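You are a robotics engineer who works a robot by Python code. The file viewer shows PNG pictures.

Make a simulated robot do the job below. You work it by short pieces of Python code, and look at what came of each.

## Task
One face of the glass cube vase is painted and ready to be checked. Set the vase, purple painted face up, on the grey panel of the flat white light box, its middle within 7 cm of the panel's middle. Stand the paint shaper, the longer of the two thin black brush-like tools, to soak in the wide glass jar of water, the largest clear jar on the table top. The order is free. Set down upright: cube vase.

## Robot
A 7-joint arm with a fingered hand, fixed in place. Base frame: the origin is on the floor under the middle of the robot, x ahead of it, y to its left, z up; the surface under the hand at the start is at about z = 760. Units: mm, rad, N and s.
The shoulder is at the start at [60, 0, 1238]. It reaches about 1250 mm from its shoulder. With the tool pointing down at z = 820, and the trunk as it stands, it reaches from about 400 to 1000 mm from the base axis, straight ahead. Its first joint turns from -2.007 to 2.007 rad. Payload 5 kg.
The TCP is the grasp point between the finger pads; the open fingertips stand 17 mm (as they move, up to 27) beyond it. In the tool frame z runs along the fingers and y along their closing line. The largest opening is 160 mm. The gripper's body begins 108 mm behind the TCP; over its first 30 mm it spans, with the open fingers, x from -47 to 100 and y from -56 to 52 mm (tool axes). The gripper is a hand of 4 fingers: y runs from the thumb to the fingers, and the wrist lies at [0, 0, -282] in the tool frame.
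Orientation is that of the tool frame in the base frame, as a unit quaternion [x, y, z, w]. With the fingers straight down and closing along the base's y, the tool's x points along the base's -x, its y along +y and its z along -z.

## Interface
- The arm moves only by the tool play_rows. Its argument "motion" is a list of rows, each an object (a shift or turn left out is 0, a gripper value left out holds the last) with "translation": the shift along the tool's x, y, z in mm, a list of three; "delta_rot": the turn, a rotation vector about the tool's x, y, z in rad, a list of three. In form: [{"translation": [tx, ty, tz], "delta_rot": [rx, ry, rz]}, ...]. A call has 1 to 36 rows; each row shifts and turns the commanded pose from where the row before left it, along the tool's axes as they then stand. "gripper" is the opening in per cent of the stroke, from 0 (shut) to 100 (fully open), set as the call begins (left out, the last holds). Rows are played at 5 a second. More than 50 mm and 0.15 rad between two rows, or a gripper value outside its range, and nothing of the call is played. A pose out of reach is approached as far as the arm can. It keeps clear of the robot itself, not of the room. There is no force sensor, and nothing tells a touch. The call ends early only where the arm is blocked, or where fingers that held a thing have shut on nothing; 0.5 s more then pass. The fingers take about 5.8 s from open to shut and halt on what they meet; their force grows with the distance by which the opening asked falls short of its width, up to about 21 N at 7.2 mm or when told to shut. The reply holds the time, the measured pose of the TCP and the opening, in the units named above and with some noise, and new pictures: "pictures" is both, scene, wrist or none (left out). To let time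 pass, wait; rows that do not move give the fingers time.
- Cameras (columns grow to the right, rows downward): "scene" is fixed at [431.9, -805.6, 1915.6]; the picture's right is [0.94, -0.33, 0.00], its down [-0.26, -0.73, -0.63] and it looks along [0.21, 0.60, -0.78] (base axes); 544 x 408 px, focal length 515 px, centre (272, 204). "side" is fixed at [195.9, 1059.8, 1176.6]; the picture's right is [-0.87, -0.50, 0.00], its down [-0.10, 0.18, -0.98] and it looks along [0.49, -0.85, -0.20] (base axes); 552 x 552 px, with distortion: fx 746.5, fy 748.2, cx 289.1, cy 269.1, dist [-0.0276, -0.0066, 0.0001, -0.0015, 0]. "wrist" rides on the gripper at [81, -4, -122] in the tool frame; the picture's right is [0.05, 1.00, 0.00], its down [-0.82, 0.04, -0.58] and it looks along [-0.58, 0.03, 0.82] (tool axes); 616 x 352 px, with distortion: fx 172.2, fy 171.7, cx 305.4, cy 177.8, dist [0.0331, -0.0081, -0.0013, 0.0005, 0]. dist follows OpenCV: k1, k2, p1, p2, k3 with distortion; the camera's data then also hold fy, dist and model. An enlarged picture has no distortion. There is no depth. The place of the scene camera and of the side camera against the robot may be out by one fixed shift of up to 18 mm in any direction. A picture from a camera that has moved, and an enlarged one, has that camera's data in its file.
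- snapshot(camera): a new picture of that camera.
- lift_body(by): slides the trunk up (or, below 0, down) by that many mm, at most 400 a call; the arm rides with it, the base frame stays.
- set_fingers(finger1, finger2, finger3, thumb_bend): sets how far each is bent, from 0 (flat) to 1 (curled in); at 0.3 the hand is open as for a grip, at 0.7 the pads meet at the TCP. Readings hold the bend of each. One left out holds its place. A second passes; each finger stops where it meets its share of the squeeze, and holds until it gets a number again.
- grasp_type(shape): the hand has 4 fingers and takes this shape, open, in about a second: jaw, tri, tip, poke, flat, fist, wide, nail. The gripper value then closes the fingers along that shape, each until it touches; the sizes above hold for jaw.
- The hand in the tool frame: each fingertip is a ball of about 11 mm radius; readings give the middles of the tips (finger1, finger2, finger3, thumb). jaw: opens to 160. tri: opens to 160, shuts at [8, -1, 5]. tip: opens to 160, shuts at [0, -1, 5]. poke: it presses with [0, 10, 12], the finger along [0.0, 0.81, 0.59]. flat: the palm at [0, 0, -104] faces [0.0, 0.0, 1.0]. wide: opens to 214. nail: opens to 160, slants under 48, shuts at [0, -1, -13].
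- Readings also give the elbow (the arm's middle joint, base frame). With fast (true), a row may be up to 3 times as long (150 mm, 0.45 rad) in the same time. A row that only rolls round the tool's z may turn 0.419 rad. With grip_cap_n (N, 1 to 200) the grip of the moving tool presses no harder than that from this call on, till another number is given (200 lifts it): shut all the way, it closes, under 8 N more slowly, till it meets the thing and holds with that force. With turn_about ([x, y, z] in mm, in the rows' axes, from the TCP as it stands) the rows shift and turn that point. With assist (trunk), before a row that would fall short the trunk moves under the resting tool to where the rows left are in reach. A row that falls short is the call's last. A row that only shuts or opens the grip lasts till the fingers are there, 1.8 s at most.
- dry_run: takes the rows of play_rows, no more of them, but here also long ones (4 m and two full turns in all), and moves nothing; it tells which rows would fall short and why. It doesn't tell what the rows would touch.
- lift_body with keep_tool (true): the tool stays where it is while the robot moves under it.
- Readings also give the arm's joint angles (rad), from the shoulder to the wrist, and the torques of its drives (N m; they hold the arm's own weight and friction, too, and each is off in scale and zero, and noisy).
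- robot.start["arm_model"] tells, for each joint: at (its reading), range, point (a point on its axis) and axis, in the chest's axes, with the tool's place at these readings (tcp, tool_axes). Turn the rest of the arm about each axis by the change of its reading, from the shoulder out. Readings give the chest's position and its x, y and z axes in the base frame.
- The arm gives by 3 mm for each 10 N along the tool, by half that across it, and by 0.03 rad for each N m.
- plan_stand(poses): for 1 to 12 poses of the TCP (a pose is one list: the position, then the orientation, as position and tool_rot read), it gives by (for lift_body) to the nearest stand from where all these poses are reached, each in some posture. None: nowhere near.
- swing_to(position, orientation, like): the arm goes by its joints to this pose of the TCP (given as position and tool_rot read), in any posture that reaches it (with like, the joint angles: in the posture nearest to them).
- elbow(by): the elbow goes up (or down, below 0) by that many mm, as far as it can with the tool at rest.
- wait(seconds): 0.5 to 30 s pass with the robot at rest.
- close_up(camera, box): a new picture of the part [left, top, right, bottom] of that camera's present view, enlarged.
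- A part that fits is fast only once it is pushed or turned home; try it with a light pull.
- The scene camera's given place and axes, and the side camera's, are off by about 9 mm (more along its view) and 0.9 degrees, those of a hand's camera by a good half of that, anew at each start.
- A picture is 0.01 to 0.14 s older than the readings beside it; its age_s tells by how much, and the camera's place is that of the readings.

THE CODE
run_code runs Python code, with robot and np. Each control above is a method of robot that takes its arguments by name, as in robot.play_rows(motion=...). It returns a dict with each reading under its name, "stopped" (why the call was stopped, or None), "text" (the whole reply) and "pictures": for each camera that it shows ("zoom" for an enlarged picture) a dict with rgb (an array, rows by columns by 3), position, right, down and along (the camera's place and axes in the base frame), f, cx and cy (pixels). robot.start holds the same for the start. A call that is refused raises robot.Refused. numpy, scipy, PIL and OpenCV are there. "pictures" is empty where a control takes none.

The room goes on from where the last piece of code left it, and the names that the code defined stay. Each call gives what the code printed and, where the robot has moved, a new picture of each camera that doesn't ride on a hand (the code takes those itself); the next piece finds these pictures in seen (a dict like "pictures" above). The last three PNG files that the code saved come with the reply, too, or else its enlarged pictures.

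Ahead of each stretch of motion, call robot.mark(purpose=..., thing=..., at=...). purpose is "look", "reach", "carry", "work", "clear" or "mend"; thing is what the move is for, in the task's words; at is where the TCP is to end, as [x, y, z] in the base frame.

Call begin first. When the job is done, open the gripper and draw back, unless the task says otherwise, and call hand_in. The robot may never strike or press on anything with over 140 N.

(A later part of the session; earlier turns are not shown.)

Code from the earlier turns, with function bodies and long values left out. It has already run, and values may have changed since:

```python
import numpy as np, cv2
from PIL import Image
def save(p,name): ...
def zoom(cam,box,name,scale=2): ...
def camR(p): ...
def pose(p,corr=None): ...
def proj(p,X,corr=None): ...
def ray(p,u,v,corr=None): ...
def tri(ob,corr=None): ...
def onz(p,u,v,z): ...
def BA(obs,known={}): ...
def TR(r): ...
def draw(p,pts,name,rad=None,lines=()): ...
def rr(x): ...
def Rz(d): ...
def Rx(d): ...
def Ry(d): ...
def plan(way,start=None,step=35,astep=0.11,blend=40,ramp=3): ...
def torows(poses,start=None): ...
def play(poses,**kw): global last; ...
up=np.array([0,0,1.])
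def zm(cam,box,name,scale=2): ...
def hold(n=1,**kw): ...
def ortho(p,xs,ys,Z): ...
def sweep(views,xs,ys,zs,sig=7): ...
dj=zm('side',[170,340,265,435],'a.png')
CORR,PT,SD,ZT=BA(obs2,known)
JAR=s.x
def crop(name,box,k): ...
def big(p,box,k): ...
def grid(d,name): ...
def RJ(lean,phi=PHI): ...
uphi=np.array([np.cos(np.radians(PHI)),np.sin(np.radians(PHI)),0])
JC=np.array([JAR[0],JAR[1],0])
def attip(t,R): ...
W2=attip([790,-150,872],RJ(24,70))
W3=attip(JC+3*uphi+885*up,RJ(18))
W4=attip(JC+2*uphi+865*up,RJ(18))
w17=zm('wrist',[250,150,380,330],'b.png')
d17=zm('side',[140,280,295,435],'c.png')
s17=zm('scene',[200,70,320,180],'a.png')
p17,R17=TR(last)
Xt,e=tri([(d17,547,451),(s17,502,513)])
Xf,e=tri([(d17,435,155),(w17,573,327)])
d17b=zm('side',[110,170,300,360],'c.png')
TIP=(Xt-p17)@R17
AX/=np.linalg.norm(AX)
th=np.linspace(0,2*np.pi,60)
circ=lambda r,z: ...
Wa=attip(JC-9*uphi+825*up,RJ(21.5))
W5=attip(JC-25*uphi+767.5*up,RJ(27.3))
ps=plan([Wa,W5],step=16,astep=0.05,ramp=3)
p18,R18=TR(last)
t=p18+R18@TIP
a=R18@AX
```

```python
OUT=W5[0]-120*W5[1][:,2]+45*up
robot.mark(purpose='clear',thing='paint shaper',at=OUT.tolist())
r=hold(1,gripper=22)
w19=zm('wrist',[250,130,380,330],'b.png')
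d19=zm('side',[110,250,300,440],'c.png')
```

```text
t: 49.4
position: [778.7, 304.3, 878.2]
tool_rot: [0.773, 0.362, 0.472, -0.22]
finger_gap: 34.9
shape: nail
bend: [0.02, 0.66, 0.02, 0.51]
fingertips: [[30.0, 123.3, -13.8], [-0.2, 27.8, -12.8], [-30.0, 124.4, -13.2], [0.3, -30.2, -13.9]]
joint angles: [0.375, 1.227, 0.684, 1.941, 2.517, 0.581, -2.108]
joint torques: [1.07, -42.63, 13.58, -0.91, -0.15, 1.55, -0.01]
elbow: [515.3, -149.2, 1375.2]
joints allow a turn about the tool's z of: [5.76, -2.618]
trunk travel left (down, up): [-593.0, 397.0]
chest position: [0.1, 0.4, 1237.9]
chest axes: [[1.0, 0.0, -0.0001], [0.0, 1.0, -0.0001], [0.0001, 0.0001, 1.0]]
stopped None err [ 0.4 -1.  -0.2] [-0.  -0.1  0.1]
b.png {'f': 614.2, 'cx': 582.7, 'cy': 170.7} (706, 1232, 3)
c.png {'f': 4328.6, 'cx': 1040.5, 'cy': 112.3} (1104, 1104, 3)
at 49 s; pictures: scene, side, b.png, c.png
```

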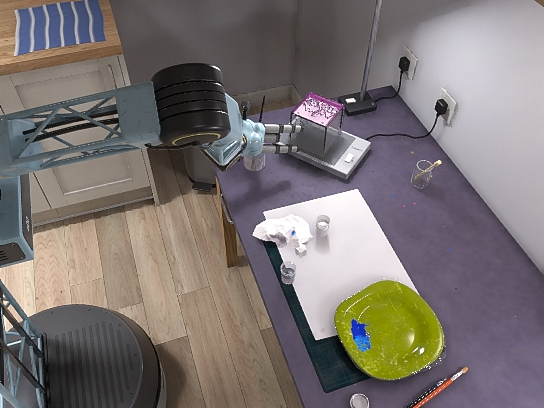

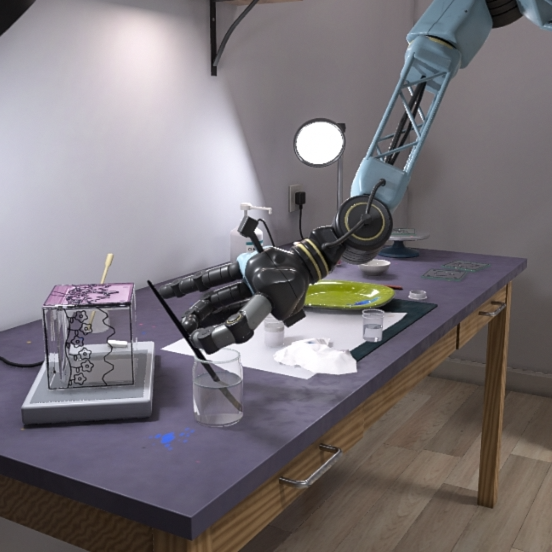

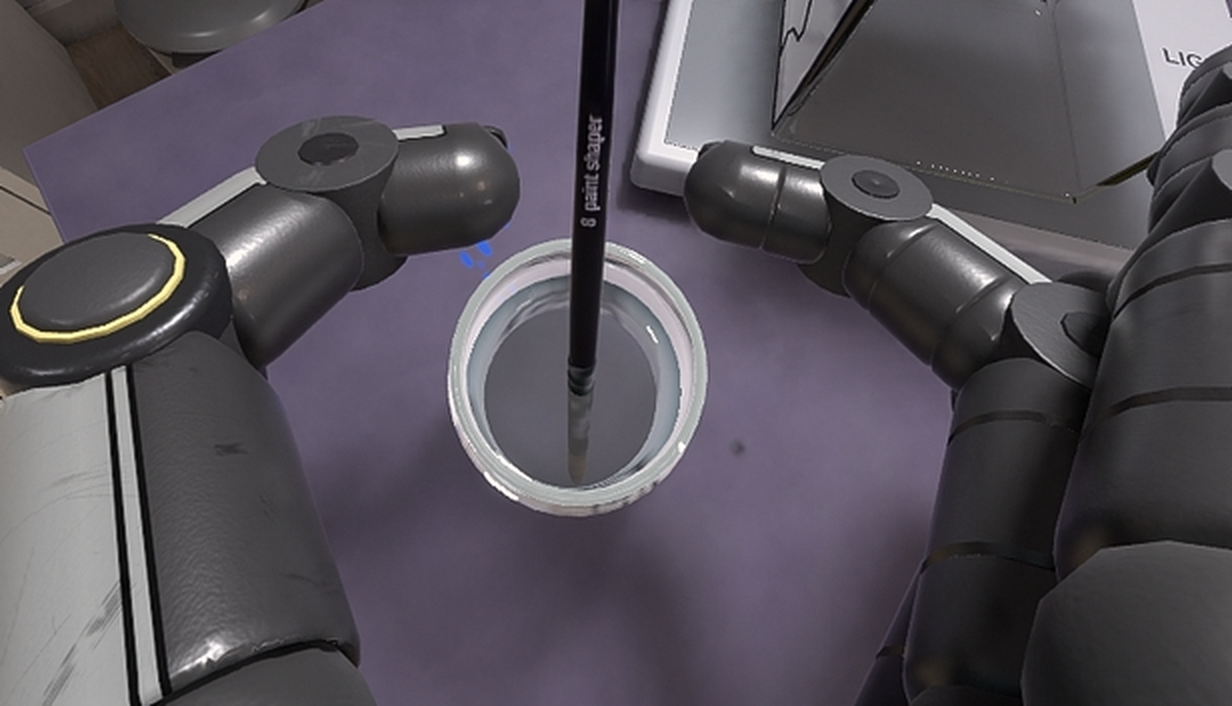

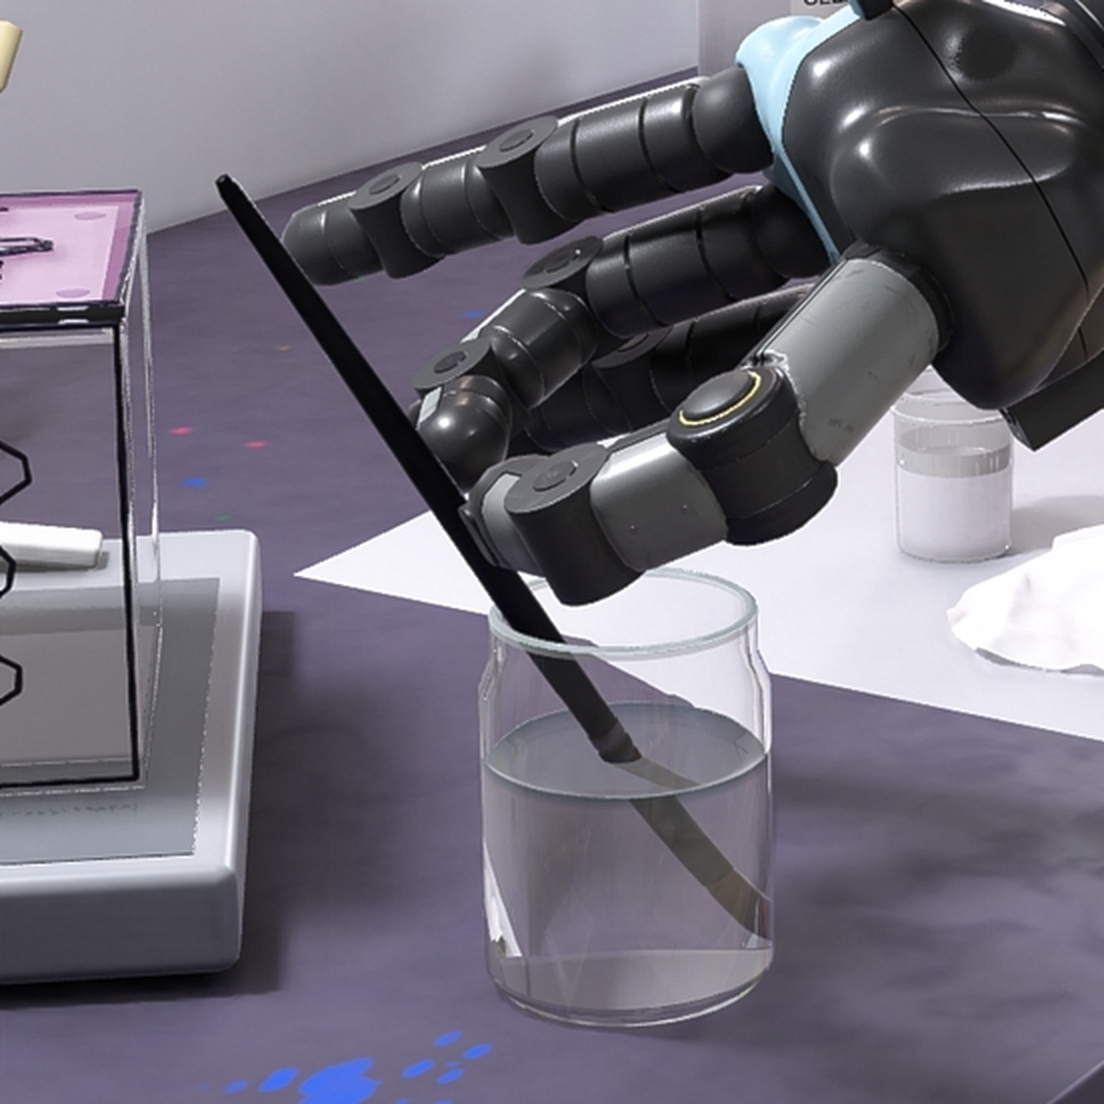

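```python
OUT=W5[0]-130*W5[1][:,2]+60*up
robot.mark(purpose='clear',thing='paint shaper',at=OUT.tolist())
ps=plan([(OUT,W5[1])],step=28,ramp=3)
dr=robot.dry_run(motion=torows(ps))['text']; print(dr)
if 'every row is in reach' in dr:
    r=play(ps,gripper=60,grip_cap_n=200)
d20=zm('side',[10,230,270,450],'c.png')
s20=zm('scene',[232,80,392,200],'a.png')
w20=zm('wrist',[220,90,440,270],'b.png')
```

```text
every row is in reach
fingertips at the last pose, as now bent (base frame): [[801.0, 139.0, 1031.0], [719.0, 191.0, 1003.0], [783.0, 117.0, 978.0], [674.0, 227.0, 1004.0]]
t: 51.9
position: [703.3, 217.5, 998.0]
tool_rot: [0.773, 0.362, 0.472, -0.22]
finger_gap: 94.0
shape: nail
bend: [0.02, 0.46, 0.01, 0.47]
fingertips: [[29.7, 124.8, -14.4], [-0.7, 57.9, 6.9], [-30.3, 124.7, -15.2], [0.8, -60.2, 4.1]]
joint angles: [0.634, 0.974, 0.792, 2.241, 2.461, 0.552, -2.049]
joint torques: [0.89, -36.17, 12.49, -1.27, -0.13, 1.56, 0.04]
elbow: [426.3, -232.3, 1495.6]
joints allow a turn about the tool's z of: [5.585, -2.618]
trunk travel left (down, up): [-593.0, 397.0]
chest position: [-0.0, 0.4, 1238.1]
chest axes: [[1.0, 0.0, -0.0001], [0.0, 1.0, -0.0001], [0.0001, 0.0001, 1.0]]
stopped None err [-0.7  0.7 -0.1] [-0.  -0.1  0.1]
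c.png {'f': 3156.4, 'cx': 1184.7, 'cy': 251.9} (1104, 1104, 3)
a.png {'f': 3500.4, 'cx': 272.5, 'cy': 843.7} (816, 1088, 3)
b.png {'f': 679.4, 'cx': 522.7, 'cy': 344.1} (706, 1232, 3)
at 52 s; pictures: scene, side, c.png, a.png, b.png
```

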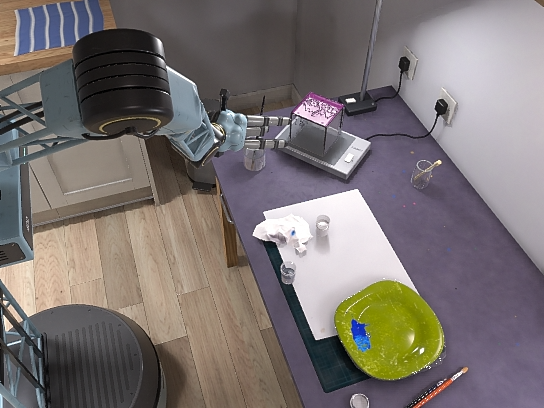

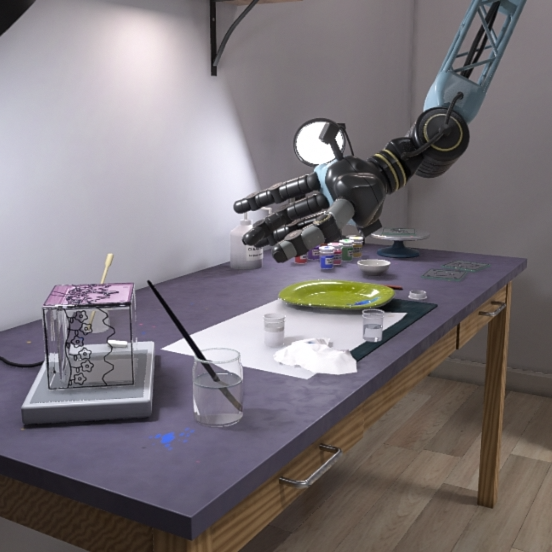

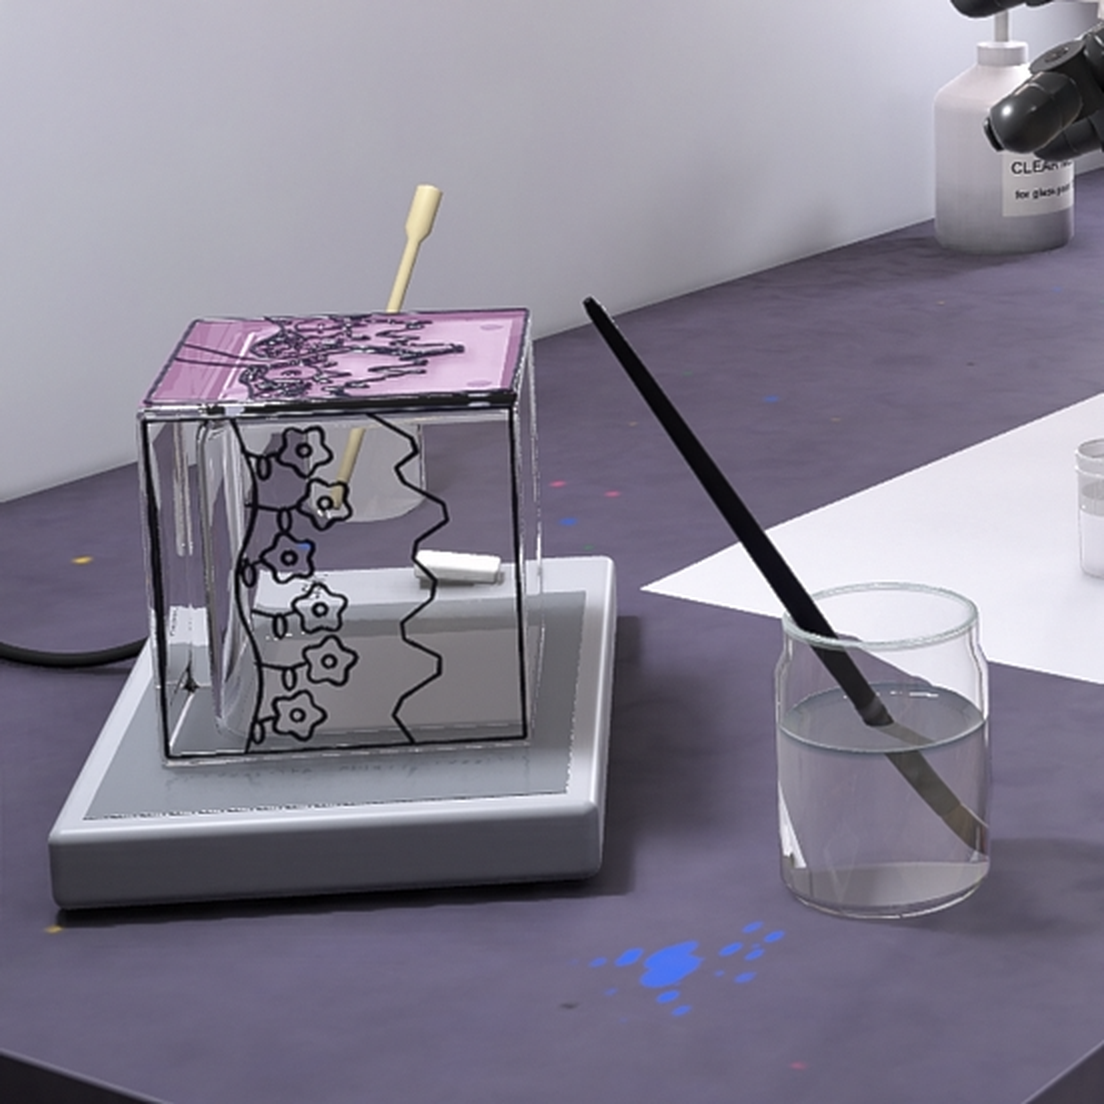

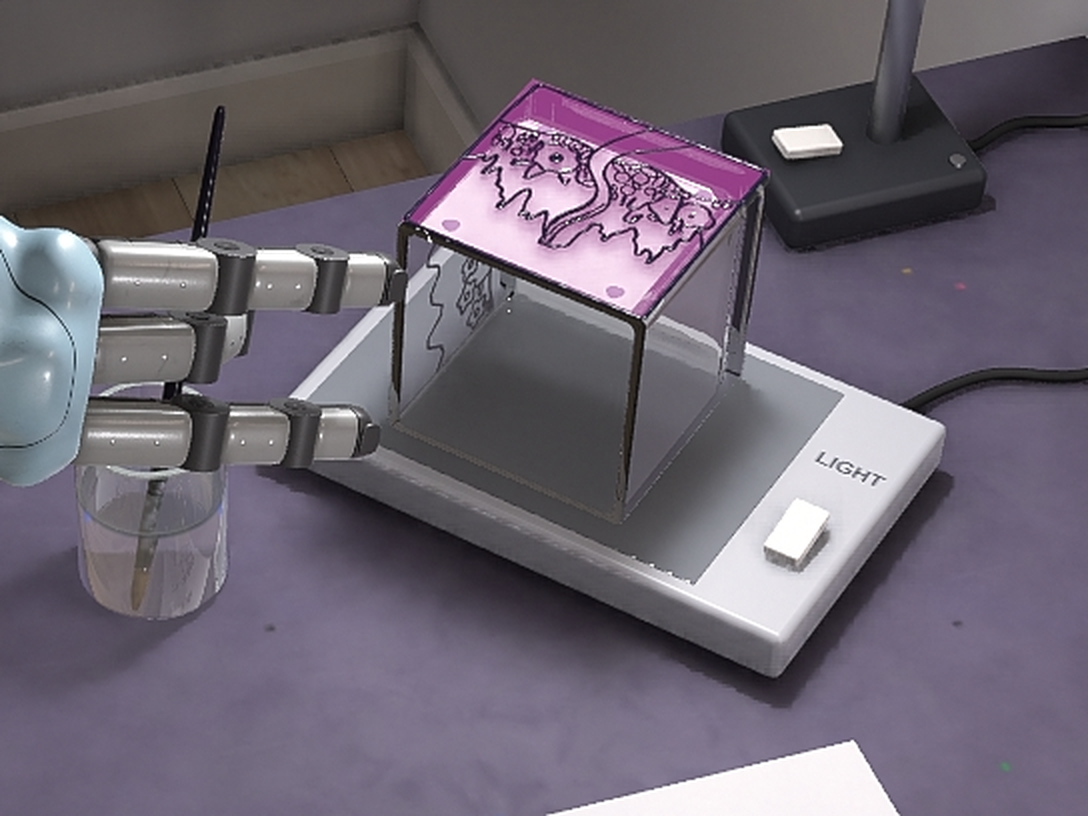

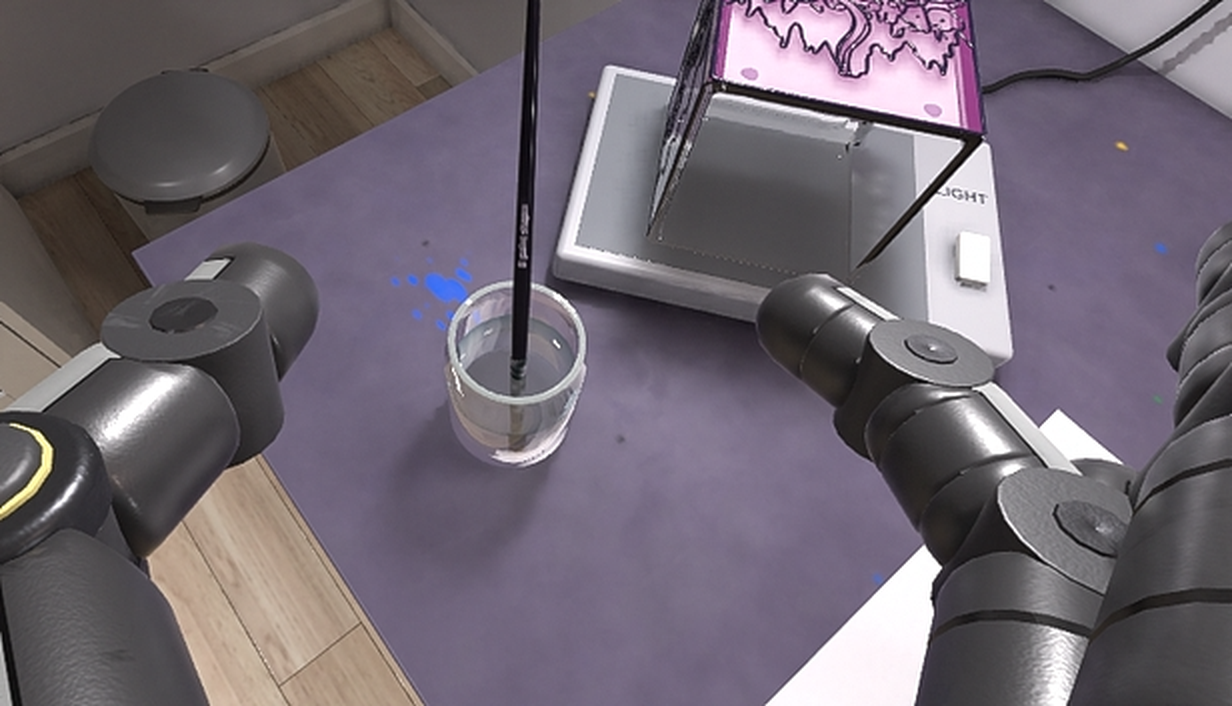

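```python
cs=[tri(o_)[0] for o_ in ([(s20,400,222),(d20,519,393)],[(s20,644,322),(d20,531,307)],[(s20,772,172),(d20,190,319)],[(s20,533,77),(d20,137,405)])]
PC=np.mean([PT[k] for k in('P1','P2','P3','P4')],0)
print(cs,np.mean(cs,0)-PC)
e=tri([(s20,220,106),(d20,587,299)])[0]; f=tri([(d20,868,700),(w20,519,362)])[0]; a=(e-f)/np.linalg.norm(e-f)
print('end',e,'tip',e-227*a,'lean',np.degrees(np.arccos(a[2])))
a0=robot.start['pictures']; 
Image.fromarray(np.hstack([a0['scene']['rgb'],seen['scene']['rgb']]).astype(np.uint8)).save('a.png')
```

```text
[array([875.2, 299. , 912.3]), array([951.3, 204.7, 913.2]), array([1044.3,  279.3,  912.7]), array([967.6, 374.4, 913.1])] [ -2.5   0.3 122.5]
end [807.3 343.  959.8] tip [735.2 248.  766.6] lean 31.68629045269497
at 52 s; pictures: a.png
```

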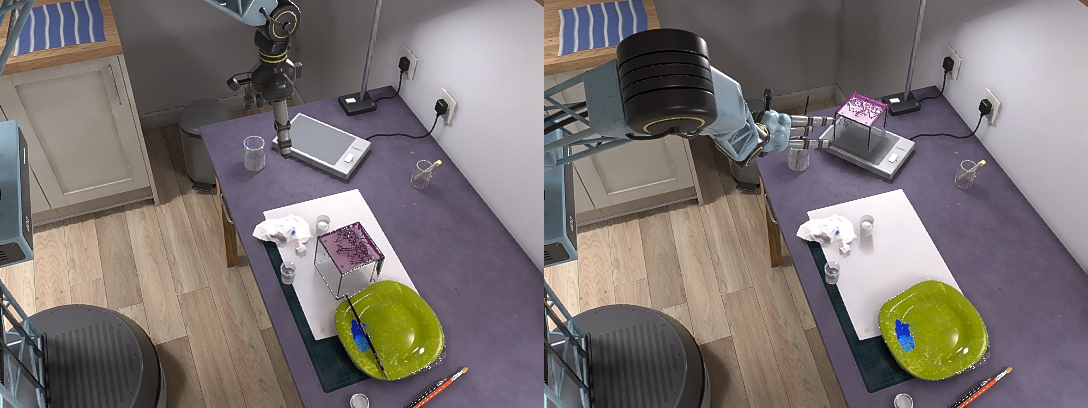

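Request:
hand_in()

```text
Handed in.
```

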